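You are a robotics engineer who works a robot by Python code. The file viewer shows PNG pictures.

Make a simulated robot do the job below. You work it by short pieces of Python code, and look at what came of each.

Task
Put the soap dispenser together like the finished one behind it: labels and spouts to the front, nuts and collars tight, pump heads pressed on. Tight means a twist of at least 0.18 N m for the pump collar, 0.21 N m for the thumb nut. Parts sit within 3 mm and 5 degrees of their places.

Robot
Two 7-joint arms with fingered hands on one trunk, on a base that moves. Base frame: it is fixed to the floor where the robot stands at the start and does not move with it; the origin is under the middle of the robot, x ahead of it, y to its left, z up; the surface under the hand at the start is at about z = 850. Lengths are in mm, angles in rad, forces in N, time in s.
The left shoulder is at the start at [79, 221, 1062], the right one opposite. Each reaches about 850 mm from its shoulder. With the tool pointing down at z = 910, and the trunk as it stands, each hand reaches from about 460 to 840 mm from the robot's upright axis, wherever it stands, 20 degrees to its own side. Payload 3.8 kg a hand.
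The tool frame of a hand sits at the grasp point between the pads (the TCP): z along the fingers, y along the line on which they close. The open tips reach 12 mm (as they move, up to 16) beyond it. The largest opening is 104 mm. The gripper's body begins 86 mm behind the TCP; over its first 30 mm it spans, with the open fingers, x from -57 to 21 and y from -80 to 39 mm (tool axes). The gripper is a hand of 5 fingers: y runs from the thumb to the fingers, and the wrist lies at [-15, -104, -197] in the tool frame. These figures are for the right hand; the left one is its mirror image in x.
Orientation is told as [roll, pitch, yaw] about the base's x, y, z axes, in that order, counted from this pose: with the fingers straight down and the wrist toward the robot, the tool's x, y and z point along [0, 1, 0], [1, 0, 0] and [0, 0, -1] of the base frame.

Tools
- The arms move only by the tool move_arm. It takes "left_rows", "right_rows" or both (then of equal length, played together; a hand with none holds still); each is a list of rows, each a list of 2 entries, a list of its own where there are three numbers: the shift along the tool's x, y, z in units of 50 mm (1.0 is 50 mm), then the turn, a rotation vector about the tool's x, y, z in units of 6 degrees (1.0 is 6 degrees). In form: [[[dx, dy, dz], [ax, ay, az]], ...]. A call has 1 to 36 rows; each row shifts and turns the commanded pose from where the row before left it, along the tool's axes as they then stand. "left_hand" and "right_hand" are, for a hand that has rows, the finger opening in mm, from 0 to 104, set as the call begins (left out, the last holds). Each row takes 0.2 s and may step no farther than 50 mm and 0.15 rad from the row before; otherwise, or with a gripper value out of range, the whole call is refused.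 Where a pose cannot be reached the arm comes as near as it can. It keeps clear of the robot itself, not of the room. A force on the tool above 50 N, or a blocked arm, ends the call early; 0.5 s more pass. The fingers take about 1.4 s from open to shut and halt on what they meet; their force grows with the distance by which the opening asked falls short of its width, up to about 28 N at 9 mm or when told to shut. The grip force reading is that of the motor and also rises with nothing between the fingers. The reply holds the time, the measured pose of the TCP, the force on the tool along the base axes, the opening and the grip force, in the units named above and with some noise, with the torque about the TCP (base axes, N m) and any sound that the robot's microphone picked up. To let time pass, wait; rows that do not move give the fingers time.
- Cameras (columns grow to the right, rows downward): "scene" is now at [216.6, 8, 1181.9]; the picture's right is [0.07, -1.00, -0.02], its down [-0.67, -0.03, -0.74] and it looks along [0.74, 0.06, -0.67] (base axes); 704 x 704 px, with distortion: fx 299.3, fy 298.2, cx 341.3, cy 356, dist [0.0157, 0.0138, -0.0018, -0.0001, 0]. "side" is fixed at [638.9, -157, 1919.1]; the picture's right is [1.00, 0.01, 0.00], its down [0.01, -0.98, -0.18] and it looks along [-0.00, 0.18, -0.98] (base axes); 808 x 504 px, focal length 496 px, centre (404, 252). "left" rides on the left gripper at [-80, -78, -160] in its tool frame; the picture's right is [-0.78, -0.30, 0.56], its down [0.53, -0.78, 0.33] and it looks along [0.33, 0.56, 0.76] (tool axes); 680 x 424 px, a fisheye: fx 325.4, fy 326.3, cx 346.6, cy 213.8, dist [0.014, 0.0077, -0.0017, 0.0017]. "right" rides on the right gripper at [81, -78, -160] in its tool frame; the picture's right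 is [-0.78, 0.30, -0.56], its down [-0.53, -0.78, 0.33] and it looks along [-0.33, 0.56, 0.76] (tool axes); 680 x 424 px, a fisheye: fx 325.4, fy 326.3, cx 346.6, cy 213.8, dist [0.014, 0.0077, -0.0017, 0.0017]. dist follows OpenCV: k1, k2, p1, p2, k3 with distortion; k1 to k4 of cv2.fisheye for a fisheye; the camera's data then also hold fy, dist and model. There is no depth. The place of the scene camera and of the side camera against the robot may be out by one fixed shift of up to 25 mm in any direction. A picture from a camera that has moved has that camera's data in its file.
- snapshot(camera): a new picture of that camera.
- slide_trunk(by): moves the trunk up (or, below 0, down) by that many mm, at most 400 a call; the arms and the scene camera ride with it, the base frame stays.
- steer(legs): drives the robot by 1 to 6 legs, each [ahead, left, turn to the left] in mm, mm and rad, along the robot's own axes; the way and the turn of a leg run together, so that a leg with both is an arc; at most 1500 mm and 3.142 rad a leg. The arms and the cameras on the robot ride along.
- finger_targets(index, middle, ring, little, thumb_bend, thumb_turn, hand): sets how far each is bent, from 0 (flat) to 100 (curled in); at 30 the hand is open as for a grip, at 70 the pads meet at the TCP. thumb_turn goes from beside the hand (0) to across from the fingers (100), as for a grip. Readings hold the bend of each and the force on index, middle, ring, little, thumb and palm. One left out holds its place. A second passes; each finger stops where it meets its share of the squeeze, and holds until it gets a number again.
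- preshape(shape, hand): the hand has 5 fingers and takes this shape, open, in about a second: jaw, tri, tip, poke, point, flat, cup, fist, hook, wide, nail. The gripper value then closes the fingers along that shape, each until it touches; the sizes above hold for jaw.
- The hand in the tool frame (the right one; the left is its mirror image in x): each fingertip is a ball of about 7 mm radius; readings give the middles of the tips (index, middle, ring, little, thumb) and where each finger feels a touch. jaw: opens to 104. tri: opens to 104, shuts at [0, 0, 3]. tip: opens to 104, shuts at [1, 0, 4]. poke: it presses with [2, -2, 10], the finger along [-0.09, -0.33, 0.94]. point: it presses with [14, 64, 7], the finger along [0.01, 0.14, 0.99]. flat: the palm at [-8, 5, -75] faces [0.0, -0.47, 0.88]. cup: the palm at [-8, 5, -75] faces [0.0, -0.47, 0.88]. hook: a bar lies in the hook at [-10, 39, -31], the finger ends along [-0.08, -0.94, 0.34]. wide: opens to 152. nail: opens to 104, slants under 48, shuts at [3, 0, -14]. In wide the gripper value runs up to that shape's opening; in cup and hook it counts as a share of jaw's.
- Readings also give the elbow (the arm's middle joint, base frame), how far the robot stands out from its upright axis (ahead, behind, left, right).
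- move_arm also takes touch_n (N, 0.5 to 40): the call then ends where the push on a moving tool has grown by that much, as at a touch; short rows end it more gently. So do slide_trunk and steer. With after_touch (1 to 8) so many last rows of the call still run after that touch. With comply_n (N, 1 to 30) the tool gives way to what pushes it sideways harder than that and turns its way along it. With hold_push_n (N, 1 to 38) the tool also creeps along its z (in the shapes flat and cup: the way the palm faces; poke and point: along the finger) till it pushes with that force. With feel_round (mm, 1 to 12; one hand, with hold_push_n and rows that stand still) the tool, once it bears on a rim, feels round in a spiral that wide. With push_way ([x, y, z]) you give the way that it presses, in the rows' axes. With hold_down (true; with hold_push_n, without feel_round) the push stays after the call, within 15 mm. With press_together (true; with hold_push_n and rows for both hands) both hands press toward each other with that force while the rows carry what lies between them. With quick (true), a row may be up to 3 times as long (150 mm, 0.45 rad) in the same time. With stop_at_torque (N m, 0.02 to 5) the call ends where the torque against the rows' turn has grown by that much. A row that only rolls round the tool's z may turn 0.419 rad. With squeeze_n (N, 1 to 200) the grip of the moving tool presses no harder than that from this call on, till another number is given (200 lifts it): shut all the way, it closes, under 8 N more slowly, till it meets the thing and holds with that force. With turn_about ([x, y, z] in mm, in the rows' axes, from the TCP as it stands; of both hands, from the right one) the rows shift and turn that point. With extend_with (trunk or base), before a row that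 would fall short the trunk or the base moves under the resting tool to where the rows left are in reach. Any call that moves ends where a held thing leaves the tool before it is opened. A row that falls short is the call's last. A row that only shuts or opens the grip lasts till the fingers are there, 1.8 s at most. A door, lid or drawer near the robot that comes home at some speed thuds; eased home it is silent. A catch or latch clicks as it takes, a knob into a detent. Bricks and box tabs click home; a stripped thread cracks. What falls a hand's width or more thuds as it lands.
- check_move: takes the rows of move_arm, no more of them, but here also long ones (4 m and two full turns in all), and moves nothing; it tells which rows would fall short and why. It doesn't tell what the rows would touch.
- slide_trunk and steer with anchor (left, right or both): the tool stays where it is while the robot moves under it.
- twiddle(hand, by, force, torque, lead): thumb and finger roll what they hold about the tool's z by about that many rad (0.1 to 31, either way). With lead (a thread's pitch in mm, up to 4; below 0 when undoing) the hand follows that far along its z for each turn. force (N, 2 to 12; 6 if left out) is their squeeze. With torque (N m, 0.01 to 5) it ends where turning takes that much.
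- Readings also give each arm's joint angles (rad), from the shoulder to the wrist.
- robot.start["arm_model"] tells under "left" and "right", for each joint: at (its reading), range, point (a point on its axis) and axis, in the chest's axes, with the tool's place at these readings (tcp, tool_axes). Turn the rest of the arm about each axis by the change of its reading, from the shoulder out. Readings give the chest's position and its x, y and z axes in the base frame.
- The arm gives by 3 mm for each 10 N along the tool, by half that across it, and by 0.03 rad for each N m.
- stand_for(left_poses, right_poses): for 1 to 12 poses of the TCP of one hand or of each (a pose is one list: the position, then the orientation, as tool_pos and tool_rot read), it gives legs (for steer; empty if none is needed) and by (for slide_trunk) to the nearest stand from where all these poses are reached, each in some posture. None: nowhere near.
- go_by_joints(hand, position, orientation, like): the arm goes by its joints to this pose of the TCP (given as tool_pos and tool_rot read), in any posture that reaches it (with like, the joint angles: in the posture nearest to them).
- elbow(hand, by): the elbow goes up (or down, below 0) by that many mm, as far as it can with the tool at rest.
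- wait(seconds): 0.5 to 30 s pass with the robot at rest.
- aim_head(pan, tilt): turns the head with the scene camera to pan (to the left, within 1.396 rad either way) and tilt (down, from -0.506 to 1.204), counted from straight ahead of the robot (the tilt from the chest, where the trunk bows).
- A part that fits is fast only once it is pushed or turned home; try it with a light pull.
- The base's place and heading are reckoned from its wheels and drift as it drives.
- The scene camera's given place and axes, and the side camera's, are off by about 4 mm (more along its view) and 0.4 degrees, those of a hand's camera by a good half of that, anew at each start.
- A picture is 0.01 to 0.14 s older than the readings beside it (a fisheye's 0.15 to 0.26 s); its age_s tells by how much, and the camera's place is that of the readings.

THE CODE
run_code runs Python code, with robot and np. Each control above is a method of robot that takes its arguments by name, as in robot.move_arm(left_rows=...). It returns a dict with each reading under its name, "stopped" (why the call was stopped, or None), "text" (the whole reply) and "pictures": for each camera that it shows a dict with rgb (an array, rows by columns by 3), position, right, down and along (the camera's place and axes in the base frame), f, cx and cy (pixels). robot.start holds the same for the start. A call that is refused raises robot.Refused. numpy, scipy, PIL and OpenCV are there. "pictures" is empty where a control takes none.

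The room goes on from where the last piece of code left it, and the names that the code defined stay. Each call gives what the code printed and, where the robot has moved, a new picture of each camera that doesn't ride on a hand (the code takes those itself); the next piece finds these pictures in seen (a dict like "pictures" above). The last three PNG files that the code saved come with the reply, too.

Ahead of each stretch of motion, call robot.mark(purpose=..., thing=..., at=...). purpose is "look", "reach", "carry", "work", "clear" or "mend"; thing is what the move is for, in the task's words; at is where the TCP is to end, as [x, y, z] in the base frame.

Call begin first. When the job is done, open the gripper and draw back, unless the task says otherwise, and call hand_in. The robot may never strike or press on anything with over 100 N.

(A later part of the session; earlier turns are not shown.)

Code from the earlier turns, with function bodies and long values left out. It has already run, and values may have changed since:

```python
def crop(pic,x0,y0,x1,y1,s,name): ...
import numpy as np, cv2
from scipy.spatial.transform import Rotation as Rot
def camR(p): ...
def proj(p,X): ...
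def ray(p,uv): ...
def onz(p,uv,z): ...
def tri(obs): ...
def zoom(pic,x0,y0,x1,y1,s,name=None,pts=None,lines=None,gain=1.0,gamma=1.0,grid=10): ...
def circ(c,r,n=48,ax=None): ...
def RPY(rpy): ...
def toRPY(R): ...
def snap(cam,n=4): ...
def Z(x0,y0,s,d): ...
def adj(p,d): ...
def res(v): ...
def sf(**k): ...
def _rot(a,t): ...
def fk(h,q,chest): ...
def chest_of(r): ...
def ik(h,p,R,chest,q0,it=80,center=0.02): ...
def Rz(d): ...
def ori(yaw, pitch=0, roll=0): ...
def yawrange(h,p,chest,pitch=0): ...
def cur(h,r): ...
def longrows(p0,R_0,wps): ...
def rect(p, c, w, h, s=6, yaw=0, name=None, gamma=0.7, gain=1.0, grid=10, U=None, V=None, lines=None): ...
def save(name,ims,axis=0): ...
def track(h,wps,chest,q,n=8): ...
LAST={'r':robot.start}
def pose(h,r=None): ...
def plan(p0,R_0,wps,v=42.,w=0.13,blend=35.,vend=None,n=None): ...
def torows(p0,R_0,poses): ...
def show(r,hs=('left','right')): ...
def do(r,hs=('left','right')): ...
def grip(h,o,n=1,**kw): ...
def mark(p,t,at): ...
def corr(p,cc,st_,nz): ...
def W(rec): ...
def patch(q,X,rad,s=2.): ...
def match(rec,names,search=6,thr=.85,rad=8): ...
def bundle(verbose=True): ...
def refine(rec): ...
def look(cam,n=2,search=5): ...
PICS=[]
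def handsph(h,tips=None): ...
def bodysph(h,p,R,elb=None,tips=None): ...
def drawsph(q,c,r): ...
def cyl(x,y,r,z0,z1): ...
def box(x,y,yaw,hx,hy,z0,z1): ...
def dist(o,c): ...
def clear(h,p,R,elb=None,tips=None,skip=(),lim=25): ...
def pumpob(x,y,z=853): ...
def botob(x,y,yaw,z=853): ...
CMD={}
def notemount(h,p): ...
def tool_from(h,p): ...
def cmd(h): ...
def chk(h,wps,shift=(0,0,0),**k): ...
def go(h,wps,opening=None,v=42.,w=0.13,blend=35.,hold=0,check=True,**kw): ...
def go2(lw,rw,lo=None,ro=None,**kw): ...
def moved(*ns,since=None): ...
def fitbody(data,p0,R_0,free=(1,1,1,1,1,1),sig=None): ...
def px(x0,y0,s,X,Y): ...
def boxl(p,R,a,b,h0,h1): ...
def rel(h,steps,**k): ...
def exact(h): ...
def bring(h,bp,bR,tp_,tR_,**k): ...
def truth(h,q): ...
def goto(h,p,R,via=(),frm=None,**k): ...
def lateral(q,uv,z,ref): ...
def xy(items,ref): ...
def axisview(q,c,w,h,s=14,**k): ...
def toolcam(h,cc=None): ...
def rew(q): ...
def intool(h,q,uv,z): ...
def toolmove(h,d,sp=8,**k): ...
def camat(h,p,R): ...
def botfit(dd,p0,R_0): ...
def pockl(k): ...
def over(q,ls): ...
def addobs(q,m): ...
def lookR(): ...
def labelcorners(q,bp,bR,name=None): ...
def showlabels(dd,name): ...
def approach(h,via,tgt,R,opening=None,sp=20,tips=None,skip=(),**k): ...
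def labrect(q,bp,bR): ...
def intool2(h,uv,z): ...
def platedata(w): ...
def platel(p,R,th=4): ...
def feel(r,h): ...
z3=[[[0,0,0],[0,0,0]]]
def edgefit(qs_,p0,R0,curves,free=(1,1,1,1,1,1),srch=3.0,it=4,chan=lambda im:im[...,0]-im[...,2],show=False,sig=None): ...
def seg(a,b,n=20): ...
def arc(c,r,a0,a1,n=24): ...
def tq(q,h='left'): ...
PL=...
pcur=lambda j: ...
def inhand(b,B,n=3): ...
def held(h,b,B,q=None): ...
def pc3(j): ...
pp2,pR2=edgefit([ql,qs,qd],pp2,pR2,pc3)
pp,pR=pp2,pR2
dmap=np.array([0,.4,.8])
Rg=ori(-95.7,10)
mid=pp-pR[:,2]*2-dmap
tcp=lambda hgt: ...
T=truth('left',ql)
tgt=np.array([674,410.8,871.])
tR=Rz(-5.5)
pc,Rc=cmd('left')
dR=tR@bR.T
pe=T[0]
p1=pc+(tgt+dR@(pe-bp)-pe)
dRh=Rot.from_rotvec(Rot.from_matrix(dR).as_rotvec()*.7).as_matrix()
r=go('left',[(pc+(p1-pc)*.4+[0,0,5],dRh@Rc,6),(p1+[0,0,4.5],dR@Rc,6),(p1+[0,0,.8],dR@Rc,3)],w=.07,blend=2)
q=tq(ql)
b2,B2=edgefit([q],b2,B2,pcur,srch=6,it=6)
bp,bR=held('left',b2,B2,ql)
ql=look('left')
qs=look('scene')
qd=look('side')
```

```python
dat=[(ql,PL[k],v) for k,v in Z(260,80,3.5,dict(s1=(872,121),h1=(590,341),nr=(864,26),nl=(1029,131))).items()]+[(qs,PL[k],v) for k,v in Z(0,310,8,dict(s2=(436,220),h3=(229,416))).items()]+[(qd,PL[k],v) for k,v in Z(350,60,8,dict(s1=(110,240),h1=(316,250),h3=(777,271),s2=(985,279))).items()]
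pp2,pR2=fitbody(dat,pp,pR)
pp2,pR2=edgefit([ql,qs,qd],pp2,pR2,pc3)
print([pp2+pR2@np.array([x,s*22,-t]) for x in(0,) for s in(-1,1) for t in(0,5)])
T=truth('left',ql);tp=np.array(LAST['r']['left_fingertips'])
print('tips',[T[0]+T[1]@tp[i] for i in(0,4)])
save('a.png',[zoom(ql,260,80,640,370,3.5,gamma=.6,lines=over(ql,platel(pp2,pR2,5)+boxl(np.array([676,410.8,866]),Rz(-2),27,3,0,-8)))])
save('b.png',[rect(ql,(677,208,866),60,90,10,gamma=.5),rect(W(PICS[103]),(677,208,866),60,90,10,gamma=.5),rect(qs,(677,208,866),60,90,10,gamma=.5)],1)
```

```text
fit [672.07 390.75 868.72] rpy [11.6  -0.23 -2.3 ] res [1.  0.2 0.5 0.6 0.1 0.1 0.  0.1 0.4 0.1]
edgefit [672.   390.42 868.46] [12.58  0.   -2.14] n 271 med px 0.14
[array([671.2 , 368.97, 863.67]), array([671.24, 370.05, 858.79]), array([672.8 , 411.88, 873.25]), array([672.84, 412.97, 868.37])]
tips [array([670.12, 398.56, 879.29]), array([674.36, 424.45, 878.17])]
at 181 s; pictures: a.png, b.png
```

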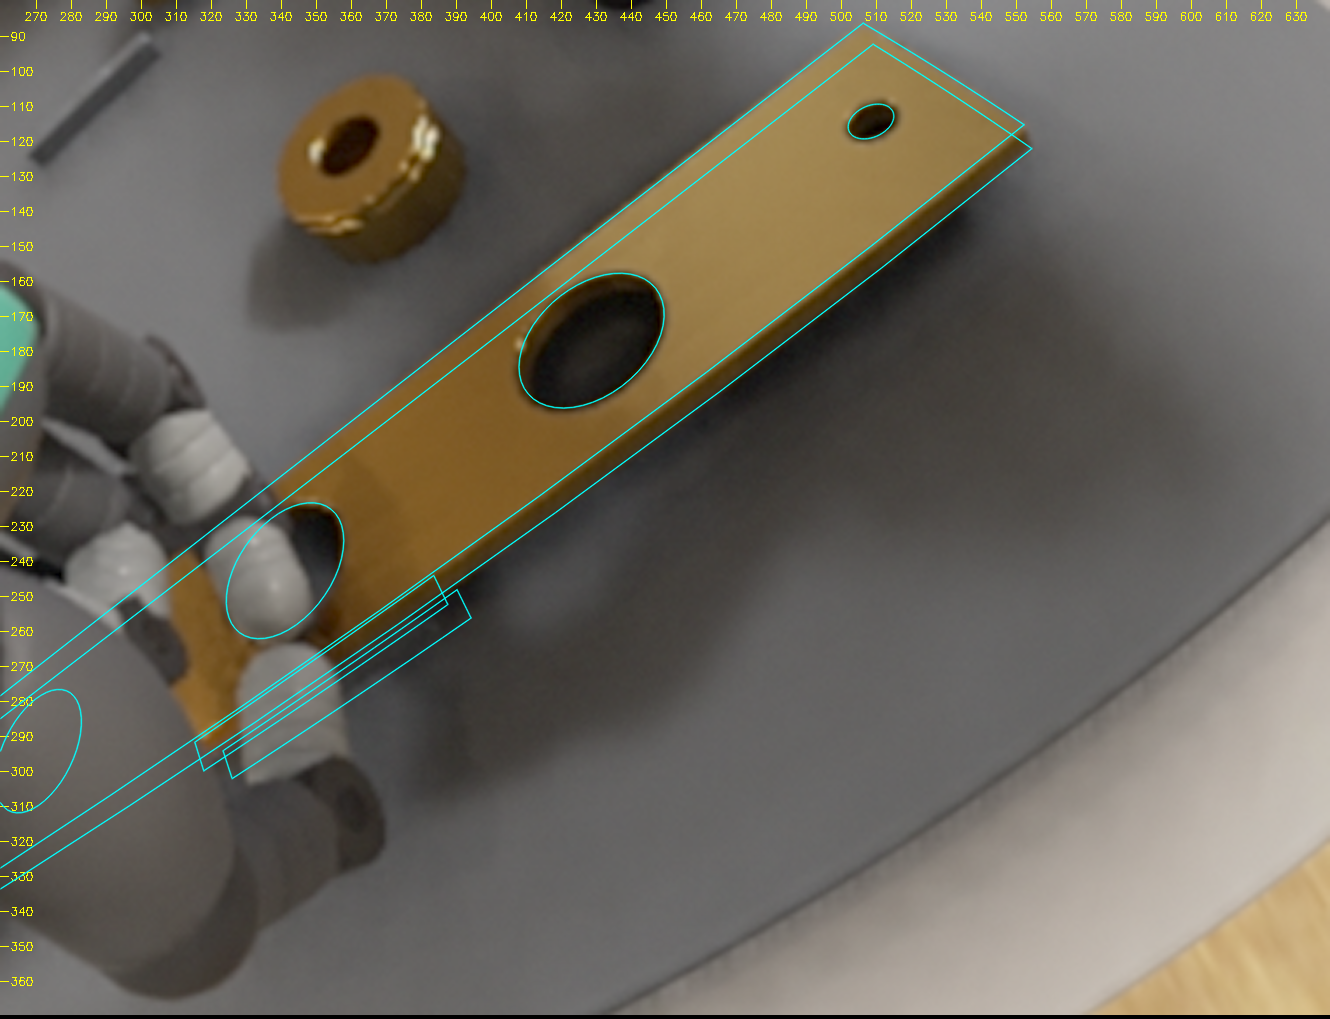

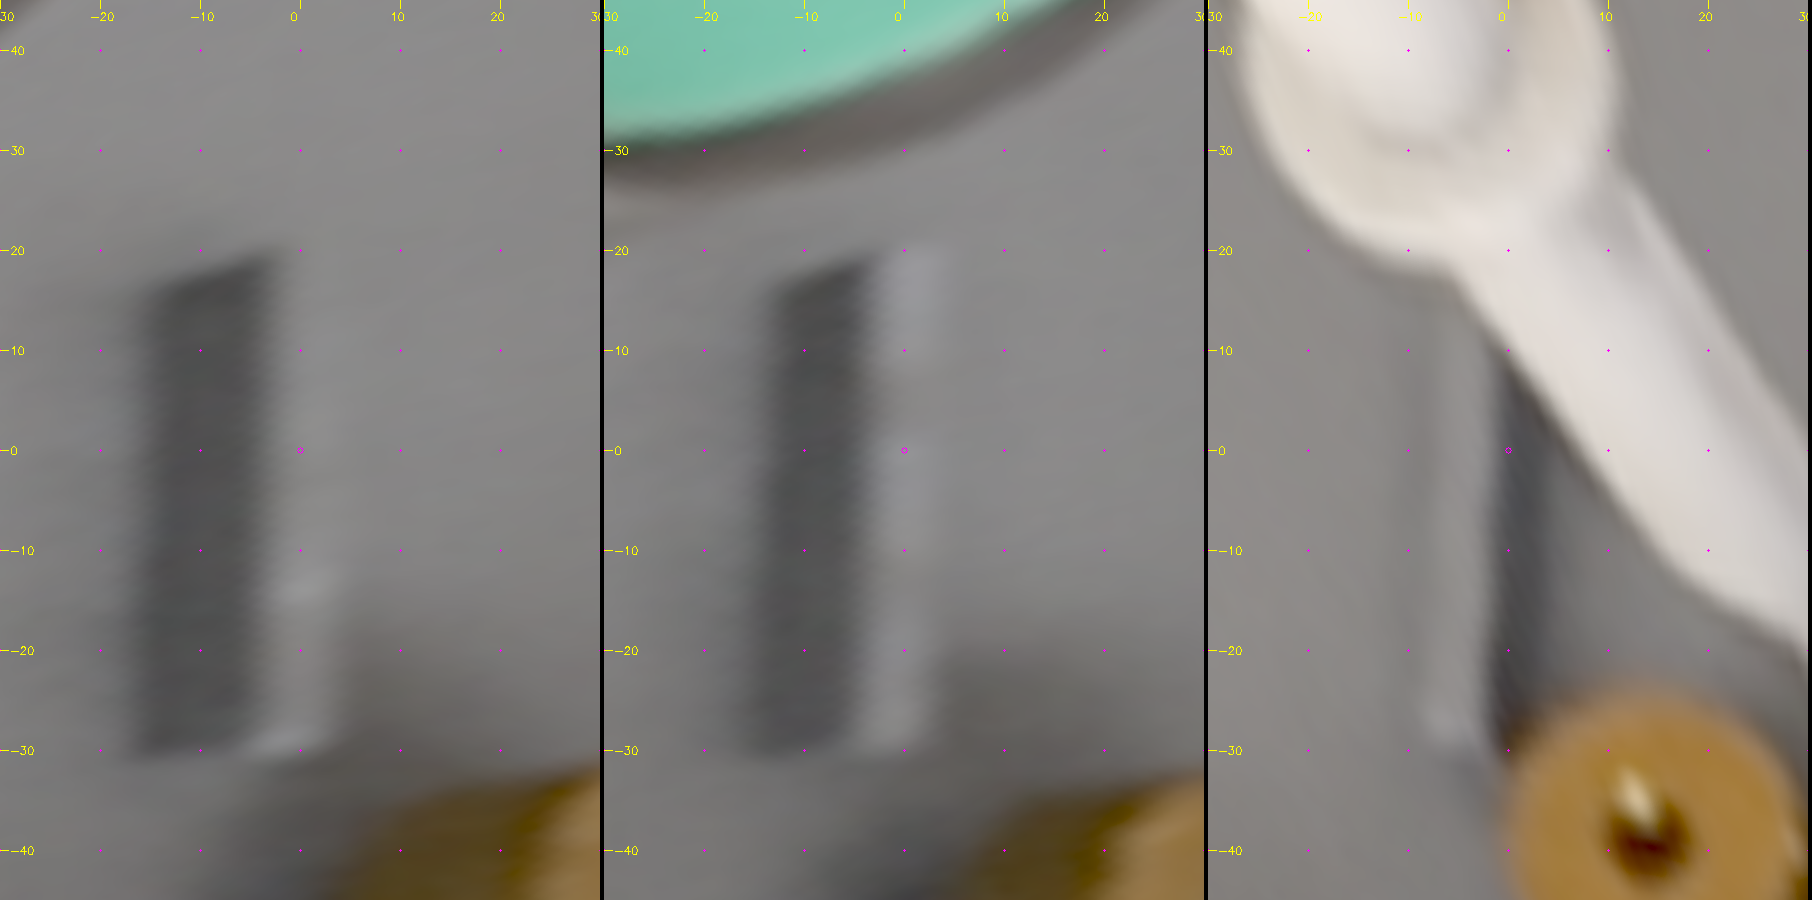

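```python
pp,pR=pp2,pR2
dmap=T[0]-exact('left')[0];print(dmap)
Rg=ori(-92.1,3)
mark('mend','top plate',(672,392,872))
r=goto('left',np.array([672,392,897.])-dmap,Rg,via=[(exact('left')[0]+[0,1,14],None,7)],sp=9,w=.08,blend=6)
r=do(robot.preshape(shape='tri',hand='left'),('left',))
r=goto('left',np.array([672,392,884.])-dmap,Rg,sp=4,opening=55,hold=2);feel(r,'left')
def tipsmap(h,q,r=None):
    T=truth(h,q);tp=np.array((r or LAST['r'])[h+'_fingertips']);return T,[T[0]+T[1]@tp[i] for i in(0,1,4)]
ql=look('left');T,tm=tipsmap('left',ql);print(T[0],tm)
pp2,pR2=edgefit([ql],pp,pR,pc3)
save('a.png',[zoom(ql,260,80,640,370,3.5,gamma=.7,lines=over(ql,platel(pp,pR,5)+[circ(t,7,24) for t in tm]))])
```

```text
[0.06 0.22 0.81]
t 183.3 stopped: None
left [670.9, 392.6, 896.7] [ -0.1   2.9 -92.1] F [-0.5, -0.2, -0.2] T [-0.02, 0.02, -0.02] open 0.1 grip 9.4 [0.0, 0.0, 0.1, 0.0, 0.0, 0.1]
left joints allow a turn about the tool's z of: [0.524, -2.967]
exact [670.9  393.12 896.8 ] [ -0.09   2.9  -92.14] elbow [361.2, 471.8, 1061.3]
t 184.2 stopped: None
left [670.8, 392.5, 896.8] [  0.    2.9 -92.2] F [0.9, -0.1, -0.1] T [-0.01, -0.01, 0.01] open 97.3 grip 0.1 [0.0, 0.1, 0.0, 0.0, 0.0, 0.0]
t 187.2 stopped: None
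left [673.0, 390.7, 883.5] [ -0.1   2.9 -92.2] F [-0.7, -0.4, -0.3] T [-0.01, 0.02, 0.01] open 55.9 grip 0.0 [0.1, 0.0, 0.0, 0.1, 0.0, 0.1]
left joints allow a turn about the tool's z of: [1.571, -3.142]
exact [673.57 391.94 883.  ] [ -0.1    2.95 -92.19] elbow [365.1, 469.3, 1057.8]
[-7.4, 33.8, 4.3] [9.1, 35.0, 3.4] [0.0, -36.1, 3.2] []
left 111 2 marks, px 0.26 nz [-1.05 -1.63  0.77] [-0.02  0.04  0.02]
[672.98 391.52 883.22] [array([664.3 , 358.29, 877.19]), array([680.75, 356.42, 877.99]), array([674.35, 427.71, 881.89])]
edgefit [671.94 390.67 871.31] [11.6  -0.65 -1.7 ] n 92 med px 0.11
at 187 s; pictures: scene, side, a.png
```

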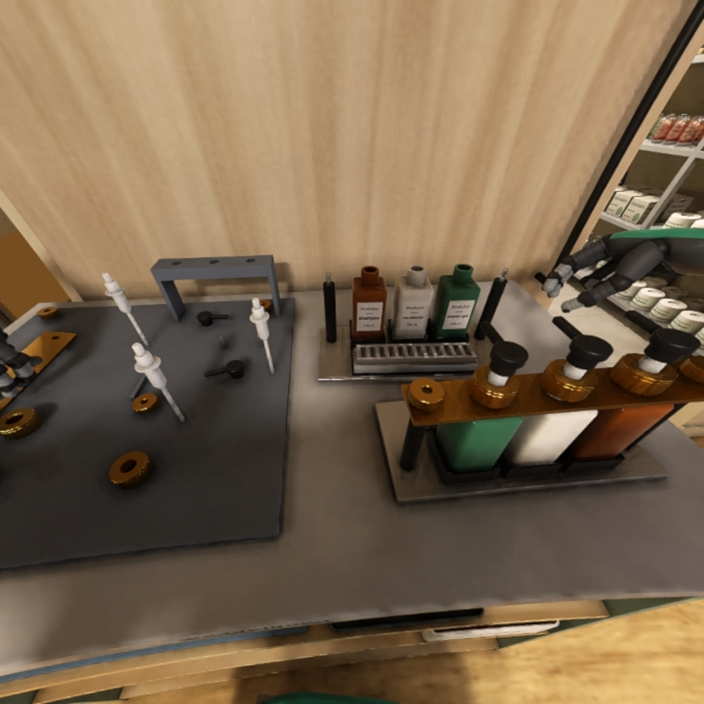

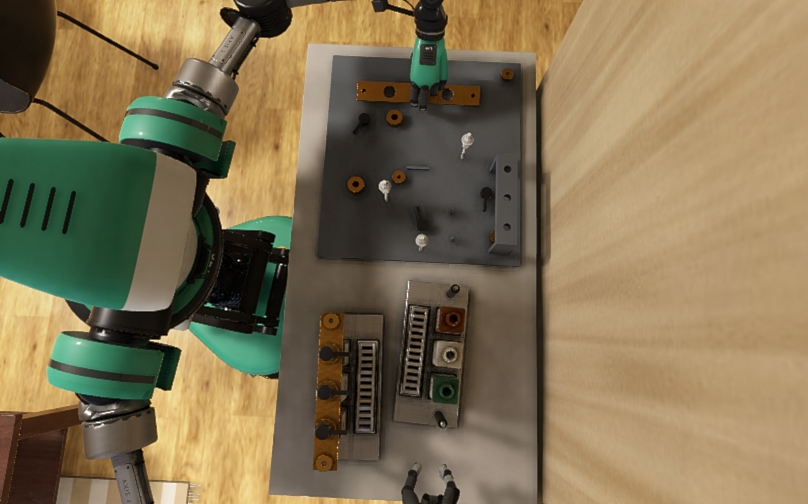

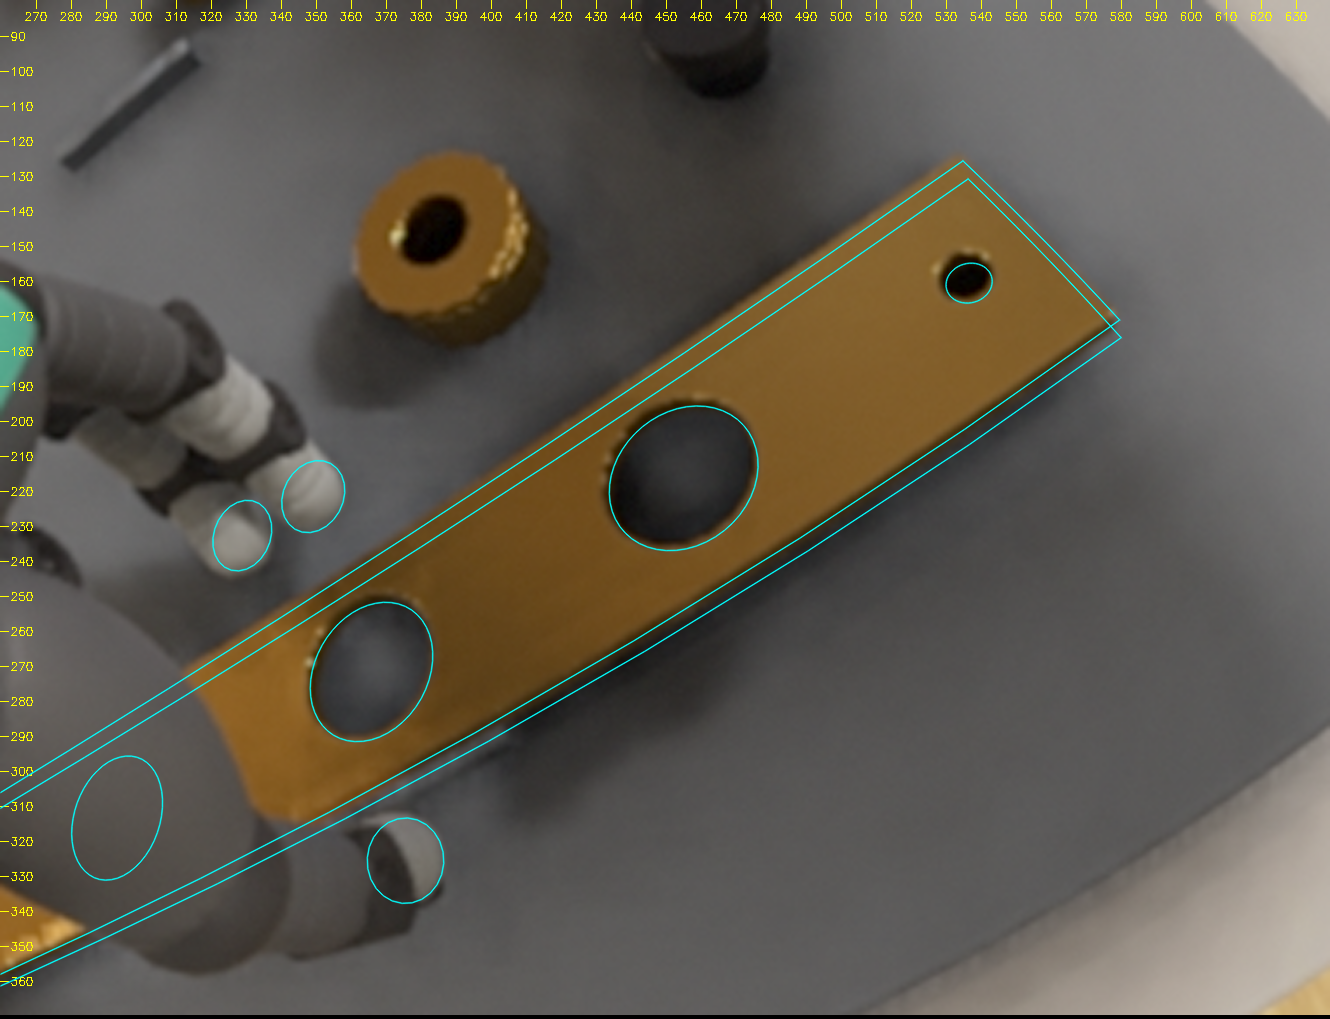

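```python
r=rel('left',[((0,1.5,-14),0,2.5)],touch_n=2.5);feel(r,'left')
u=Rz(-2.1)@[0,1.,0]
r=rel('left',[(u*3+[0,0,.5],0,3),(u*21+[0,0,.5],0,4)],touch_n=15,blend=1,hold=2);feel(r,'left');print(r['left_mean force'])
ql=look('left');qs=look('scene');qd=look('side');T,tm=tipsmap('left',ql);print(T[0],tm)
def platefrom(d):
    """plate pose when its low edge's foot is d mm (along the plate) from the rest's edge"""
    a=np.arcsin(8.8/d);R=Rz(-2.1)@Rot.from_euler('x',a).as_matrix();return np.array([672,408,867.3])+R@[0,22-d,5],R
g=platefrom(25);pp2,pR2=edgefit([ql,qs,qd],*g,pc3,srch=6,it=6)
print([pp2+pR2@np.array([x,s*22,-t]) for x in(0,) for s in(-1,1) for t in(0,5)])
save('a.png',[zoom(ql,260,80,640,370,3.5,gamma=.7,lines=over(ql,platel(pp2,pR2,5)+[circ(t,7,24) for t in tm]))])
save('b.png',[zoom(qs,0,310,100,410,8,lines=over(qs,platel(pp2,pR2,5))),zoom(qd,350,60,490,160,8,lines=over(qd,platel(pp2,pR2,5)))],1)
```

```text
t 189.5 stopped: stopped in row 8 (left hand): the force on the tool changed by as much as was asked; the commanded pose now lies on the row's line, as far along as the tool got
left [673.9, 391.6, 871.5] [  0.    2.7 -92.2] F [0.5, 0.2, 1.4] T [-0.07, 0.0, -0.01] open 55.7 grip 0.2 [0.5, 0.6, 0.0, 0.0, 0.0, 0.0]
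left joints allow a turn about the tool's z of: [1.571, -3.142] | stopped in row 8 (left hand): the force on the tool changed by as much as was asked; the commanded pose now lies on the row's line, as far along as the tool got
exact [674.43 391.85 871.31] [ -0.04   2.79 -92.17] elbow [361.9, 469.3, 1055.9]
[-7.4, 33.8, 4.3] [8.0, 33.2, 4.2] [0.0, -36.1, 3.2] ['left_touch: [[-13.0, 35.8, 11.8], [12.0, 33.2, 11.4], -, -, -]']
t 191.5 stopped: None
left [673.7, 411.1, 873.5] [  0.    2.5 -92.2] F [0.2, -4.3, 5.6] T [-0.23, -0.02, -0.01] open 56.2 grip 0.1 [1.4, 5.2, 0.0, 0.0, 0.0, 0.1]
left joints allow a turn about the tool's z of: [1.396, -3.142]
exact [673.9  411.98 873.73] [ -0.02   2.51 -92.18] elbow [366.3, 468.6, 1054.2]
[-9.4, 34.8, 4.7] [9.2, 36.8, 3.7] [-0.2, -34.5, 2.6] ['left_touch: [[-8.1, 32.9, 10.1], [9.0, 33.3, 9.5], -, -, -]']
[-0.33, -3.99, 4.57]
left 112 1 marks, px -1.00 nz [0. 0. 0.] [0. 0. 0.]
scene 113 13 marks, px 0.21 nz [-0.45 -0.25  0.25] [0.02 0.01 0.  ]
[674.11 412.86 873.97] [array([663.4 , 378.69, 867.73]), array([681.91, 375.94, 868.62]), array([675.22, 447.43, 872.91])]
edgefit [672.78 400.85 870.14] [16.68  0.03 -2.  ] n 259 med px 0.17
[array([672.04, 379.78, 863.83]), array([672.09, 381.22, 859.04]), array([673.52, 421.91, 876.45]), array([673.57, 423.34, 871.66])]
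at 192 s; pictures: scene, side, a.png, b.png
```

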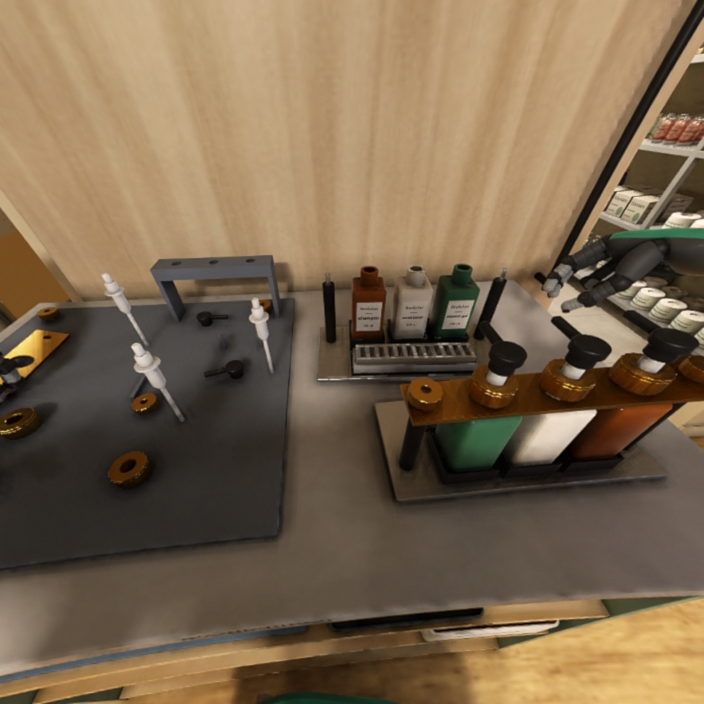

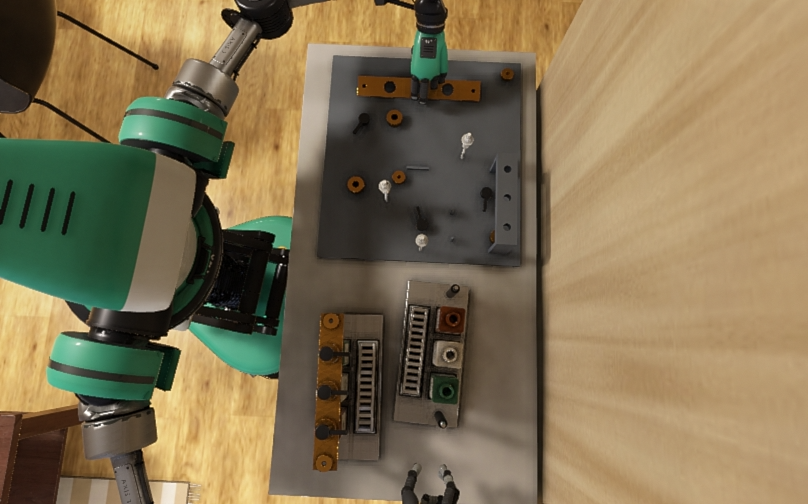

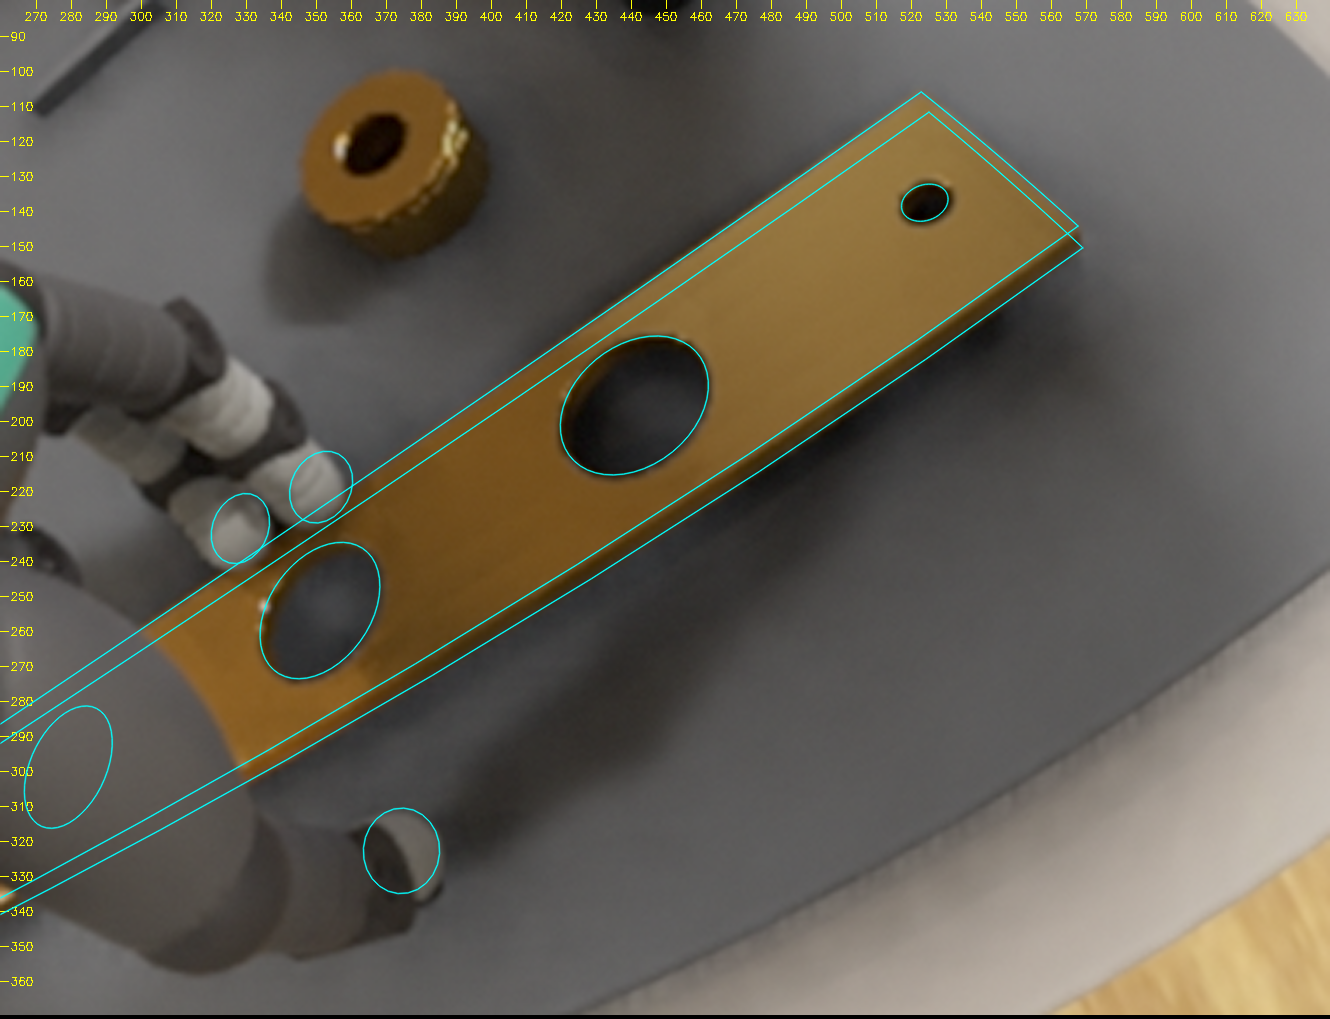

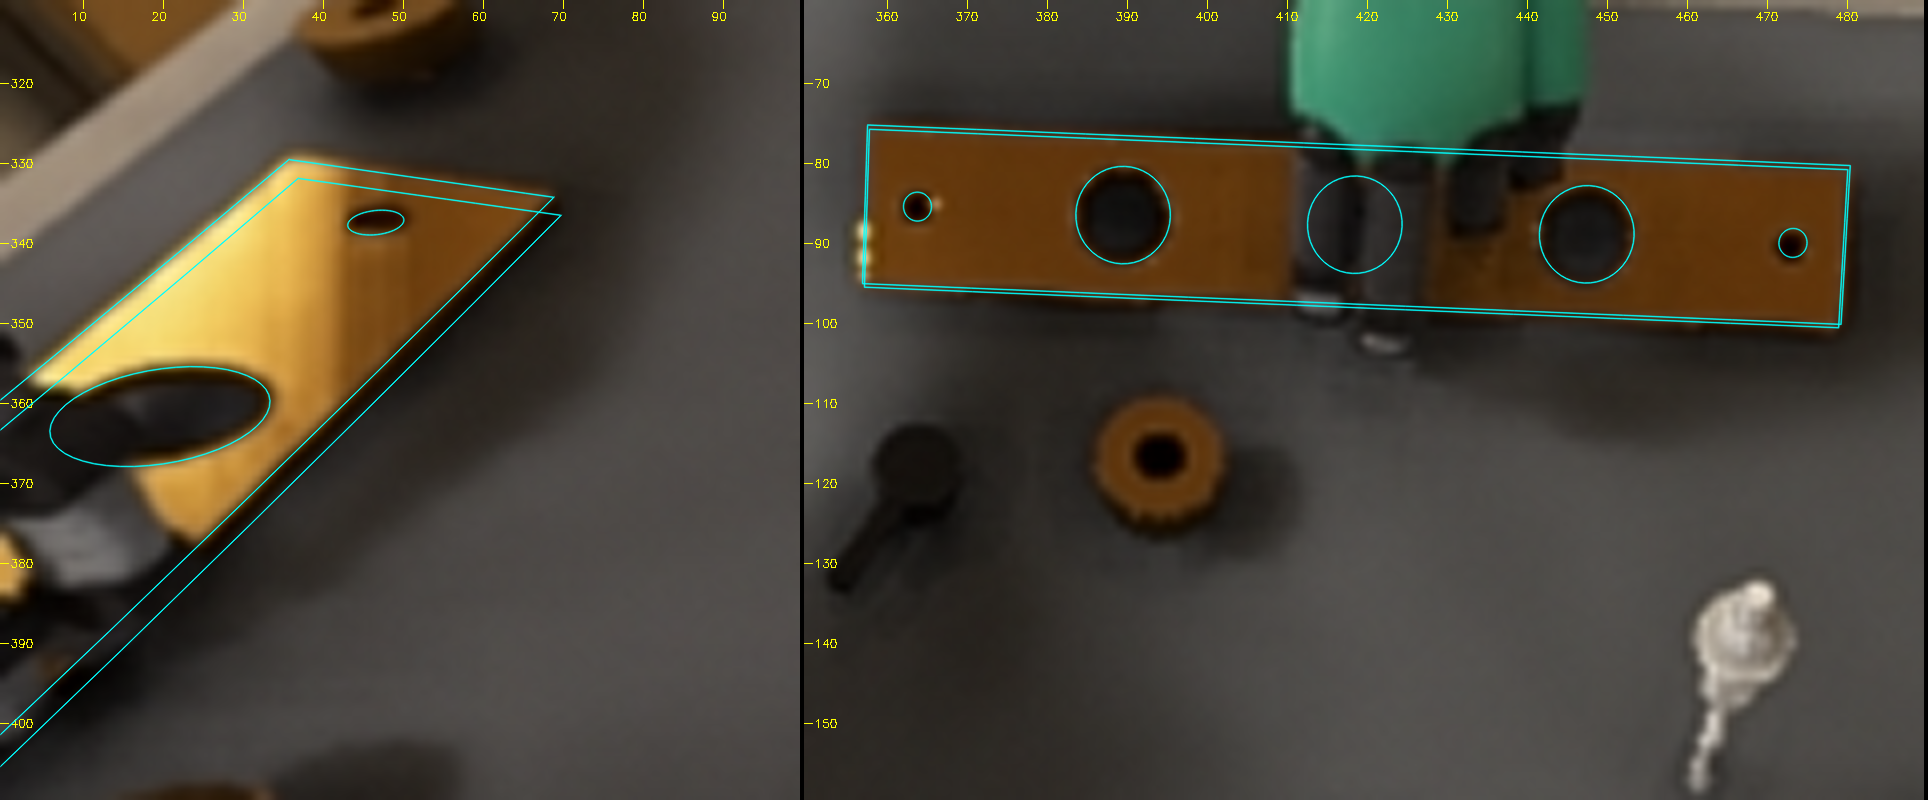

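```python
r=rel('left',[(u*7.5,0,1.6)],hold_push_n=7,hold=1);feel(r,'left')
def pl_now(g):
    global ql,qs,qd,T,tm
    ql=look('left');qs=look('scene');qd=look('side');T,tm=tipsmap('left',ql);print(T[0],tm)
    a,b=edgefit([ql,qs,qd],*g,pc3,srch=6,it=6)
    print([a+b@np.array([x,s*22,-t]) for x in(0,) for s in(-1,1) for t in(0,5)])
    save('a.png',[zoom(ql,260,80,640,370,3.5,gamma=.7,lines=over(ql,platel(a,b,5)+[circ(t,7,24) for t in tm]))])
    save('b.png',[zoom(qs,0,310,100,410,8,lines=over(qs,platel(a,b,5))),zoom(qd,350,60,490,160,8,lines=over(qd,platel(a,b,5)))],1)
    return a,b
pp2,pR2=pl_now(platefrom(22))
```

```text
t 193.7 stopped: None
left [674.7, 418.1, 874.1] [  0.2   2.3 -92.2] F [-0.7, -4.9, 5.6] T [-0.27, 0.01, -0.03] open 55.6 grip 0.0 [1.0, 7.6, 0.1, 0.0, 0.0, 0.0]
left joints allow a turn about the tool's z of: [1.396, -3.142]
exact [674.43 417.95 873.95] [  0.17   2.39 -92.24] elbow [364.3, 469.3, 1053.4]
[-9.4, 34.8, 4.7] [8.2, 34.0, 2.6] [-0.3, -35.6, 2.5] ['left_touch: [[-8.4, 31.5, 9.2], [6.9, 32.3, 10.4], -, -, -]']
left 115 1 marks, px -1.00 nz [0. 0. 0.] [0. 0. 0.]
scene 116 14 marks, px 0.50 nz [-0.21 -0.38  0.34] [0.01 0.05 0.01]
[674.17 417.79 873.8 ] [array([663.44, 383.62, 867.6 ]), array([681.05, 383.64, 869.78]), array([675.26, 453.45, 872.81])]
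edgefit [672.66 405.85 872.81] [22.39  0.08 -2.1 ] n 253 med px 0.19
[array([671.91, 385.52, 864.43]), array([671.97, 387.43, 859.8 ]), array([673.42, 426.18, 881.19]), array([673.48, 428.08, 876.56])]
at 194 s; pictures: scene, side, a.png, b.png
```

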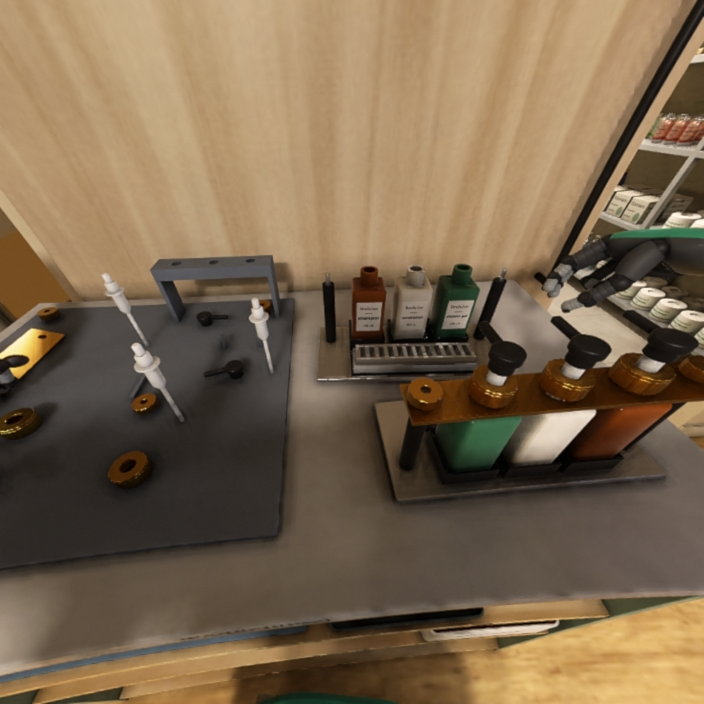

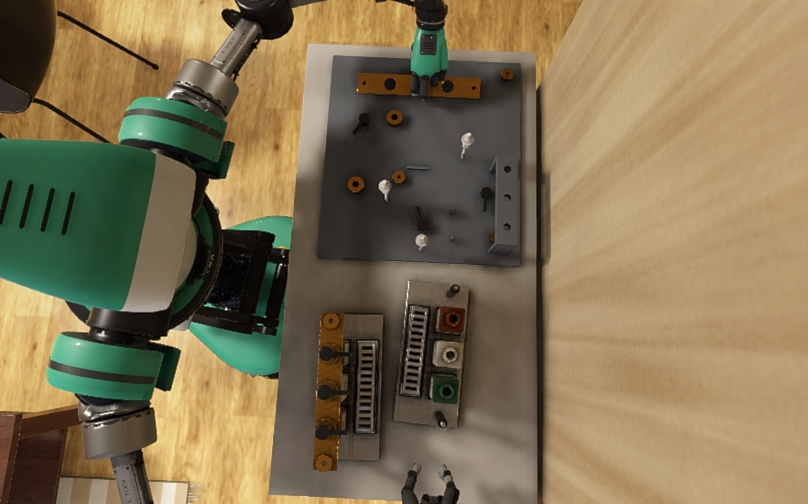

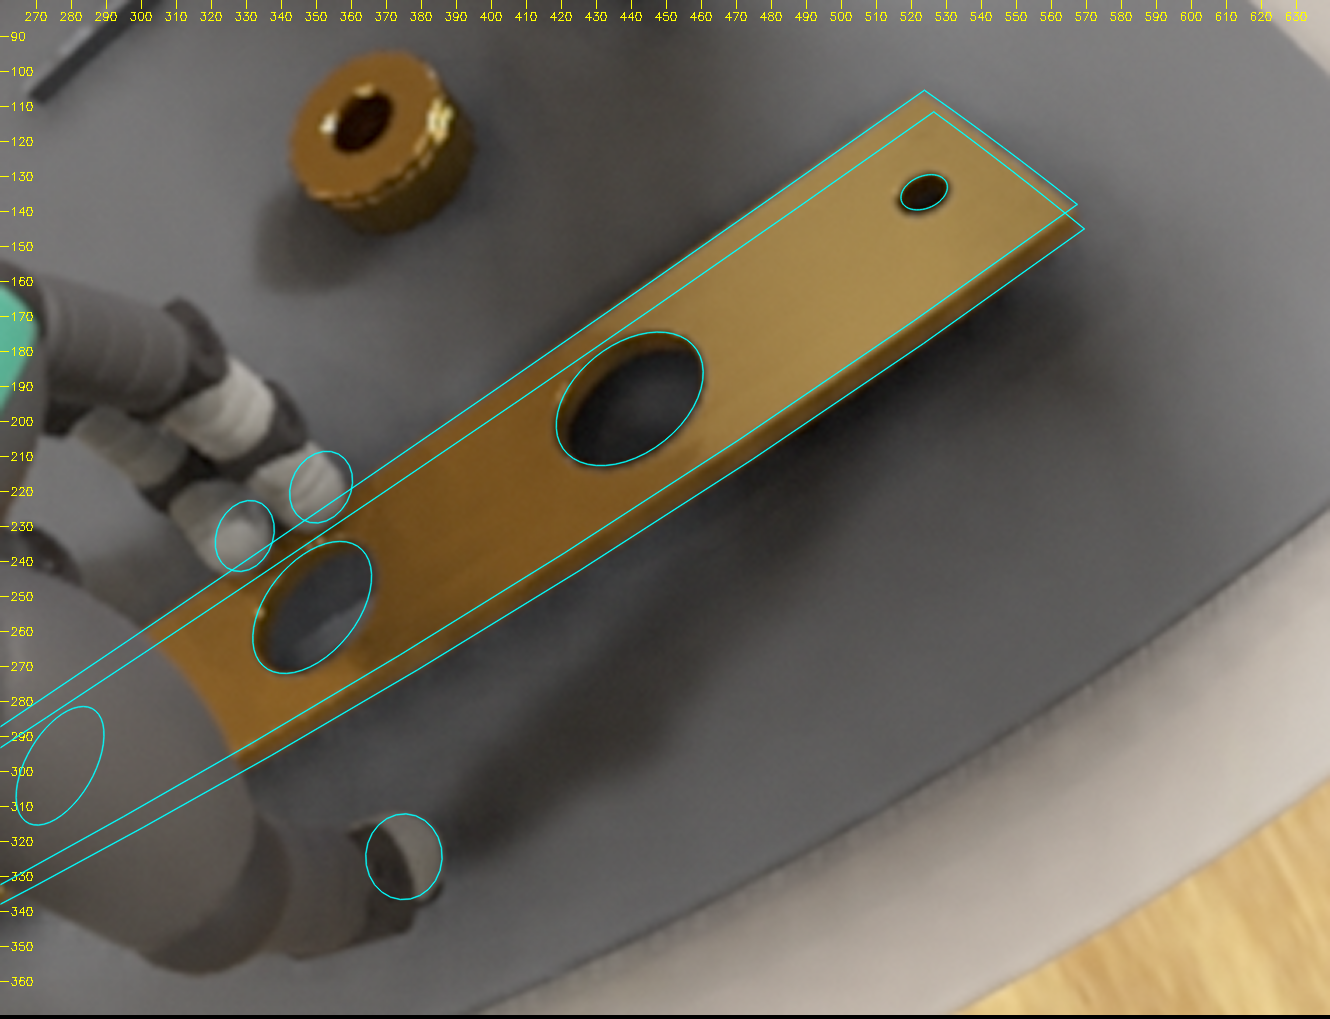

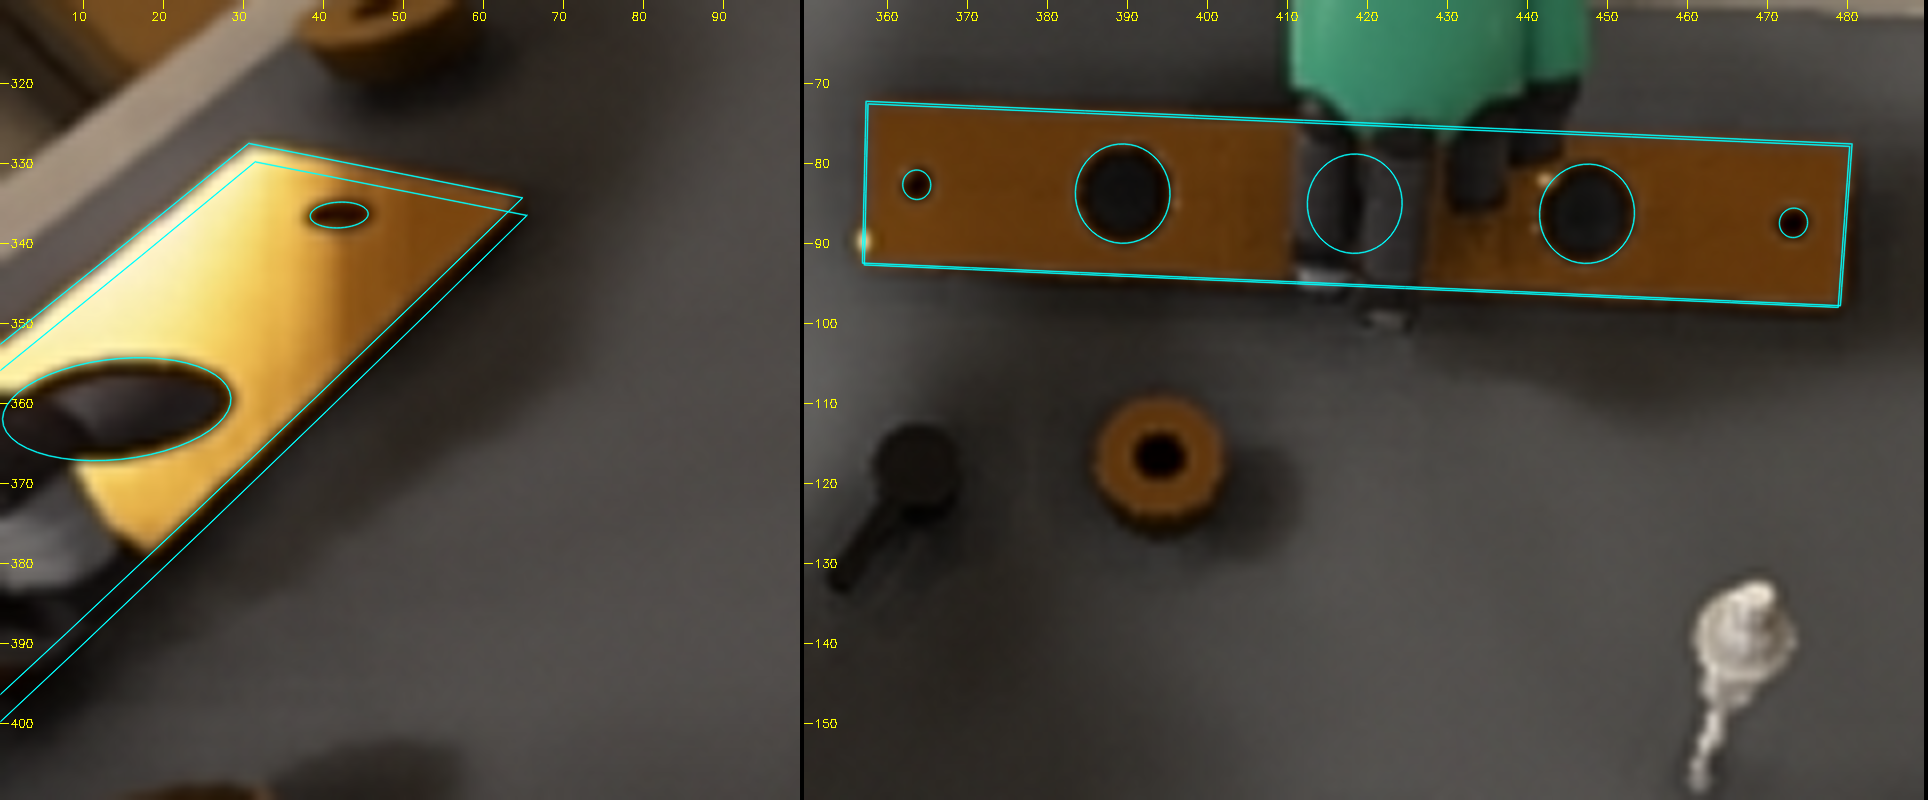

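```python
print(LAST['r']['left_bend'])
def turnabout(h,c_tool,dR,shift=(0,0,0),n=6,sp=12):
    """waypoints: turn by dR (base axes) about a point given in the tool frame"""
    p,R=cmd(h);c=p+R@np.array(c_tool,float);rv=Rot.from_matrix(dR).as_rotvec();o=[]
    for s in np.linspace(0,1,n+1)[1:]:
        D=Rot.from_rotvec(rv*s).as_matrix();o.append((c+D@(p-c)+np.array(shift,float)*s,D@R,sp))
    return o
ax=Rz(-2.1)@[1.,0,0]
wp=turnabout('left',(0,34.5,3.6),Rot.from_rotvec(ax*np.radians(24)).as_matrix())
print(np.degrees(toRPY(wp[-1][1])),wp[-1][0],chk('left',wp))
r=go('left',wp,w=.08,blend=1);feel(r,'left')
pp2,pR2=pl_now((pp2,pR2))
print('in plate frame',[pR2.T@(t-pp2) for t in tm])
```

```text
[49.0, 49.0, 95.0, 96.0, 48.0, 100.0]
[  0.1   26.39 -92.26] [674.25 412.94 887.48] every row is in reach | 
t 195.5 stopped: None
left [674.0, 414.1, 886.7] [ -0.1  26.7 -92.4] F [-0.4, -4.5, 4.2] T [-0.21, -0.01, -0.06] open 55.1 grip 0.0 [0.0, 6.9, 0.0, 0.1, 0.0, 0.1]
left joints allow a turn about the tool's z of: [1.92, -2.793]
exact [673.77 413.56 887.11] [ -0.12  26.73 -92.43] elbow [368.2, 468.8, 1060.6]
[-9.4, 34.4, 3.7] [8.5, 32.4, 5.3] [-0.3, -35.6, 2.5] ['left_touch: [-, [8.6, 31.3, 10.4], -, -, -]']
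left 118 2 marks, px 0.05 nz [0.49 0.71 0.13] [ 0.03 -0.03  0.01]
scene 119 14 marks, px 0.32 nz [-0.01 -0.13  0.14] [ 0.01  0.03 -0.02]
[674.13 413.82 887.69] [array([663.47, 385.21, 868.91]), array([681.46, 386.96, 868.34]), array([675.25, 446.71, 901.51])]
edgefit [673.06 409.07 874.56] [28.9   0.14 -1.98] n 224 med px 0.22
[array([672.37, 389.82, 863.93]), array([672.44, 392.24, 859.55]), array([673.75, 428.32, 885.19]), array([673.82, 430.73, 880.81])]
in plate frame [array([ -8.74, -23.91,   6.72]), array([  9.18, -22.08,   5.12]), array([ 0.82, 46.03,  5.38])]
at 196 s; pictures: scene, side, a.png, b.png
```

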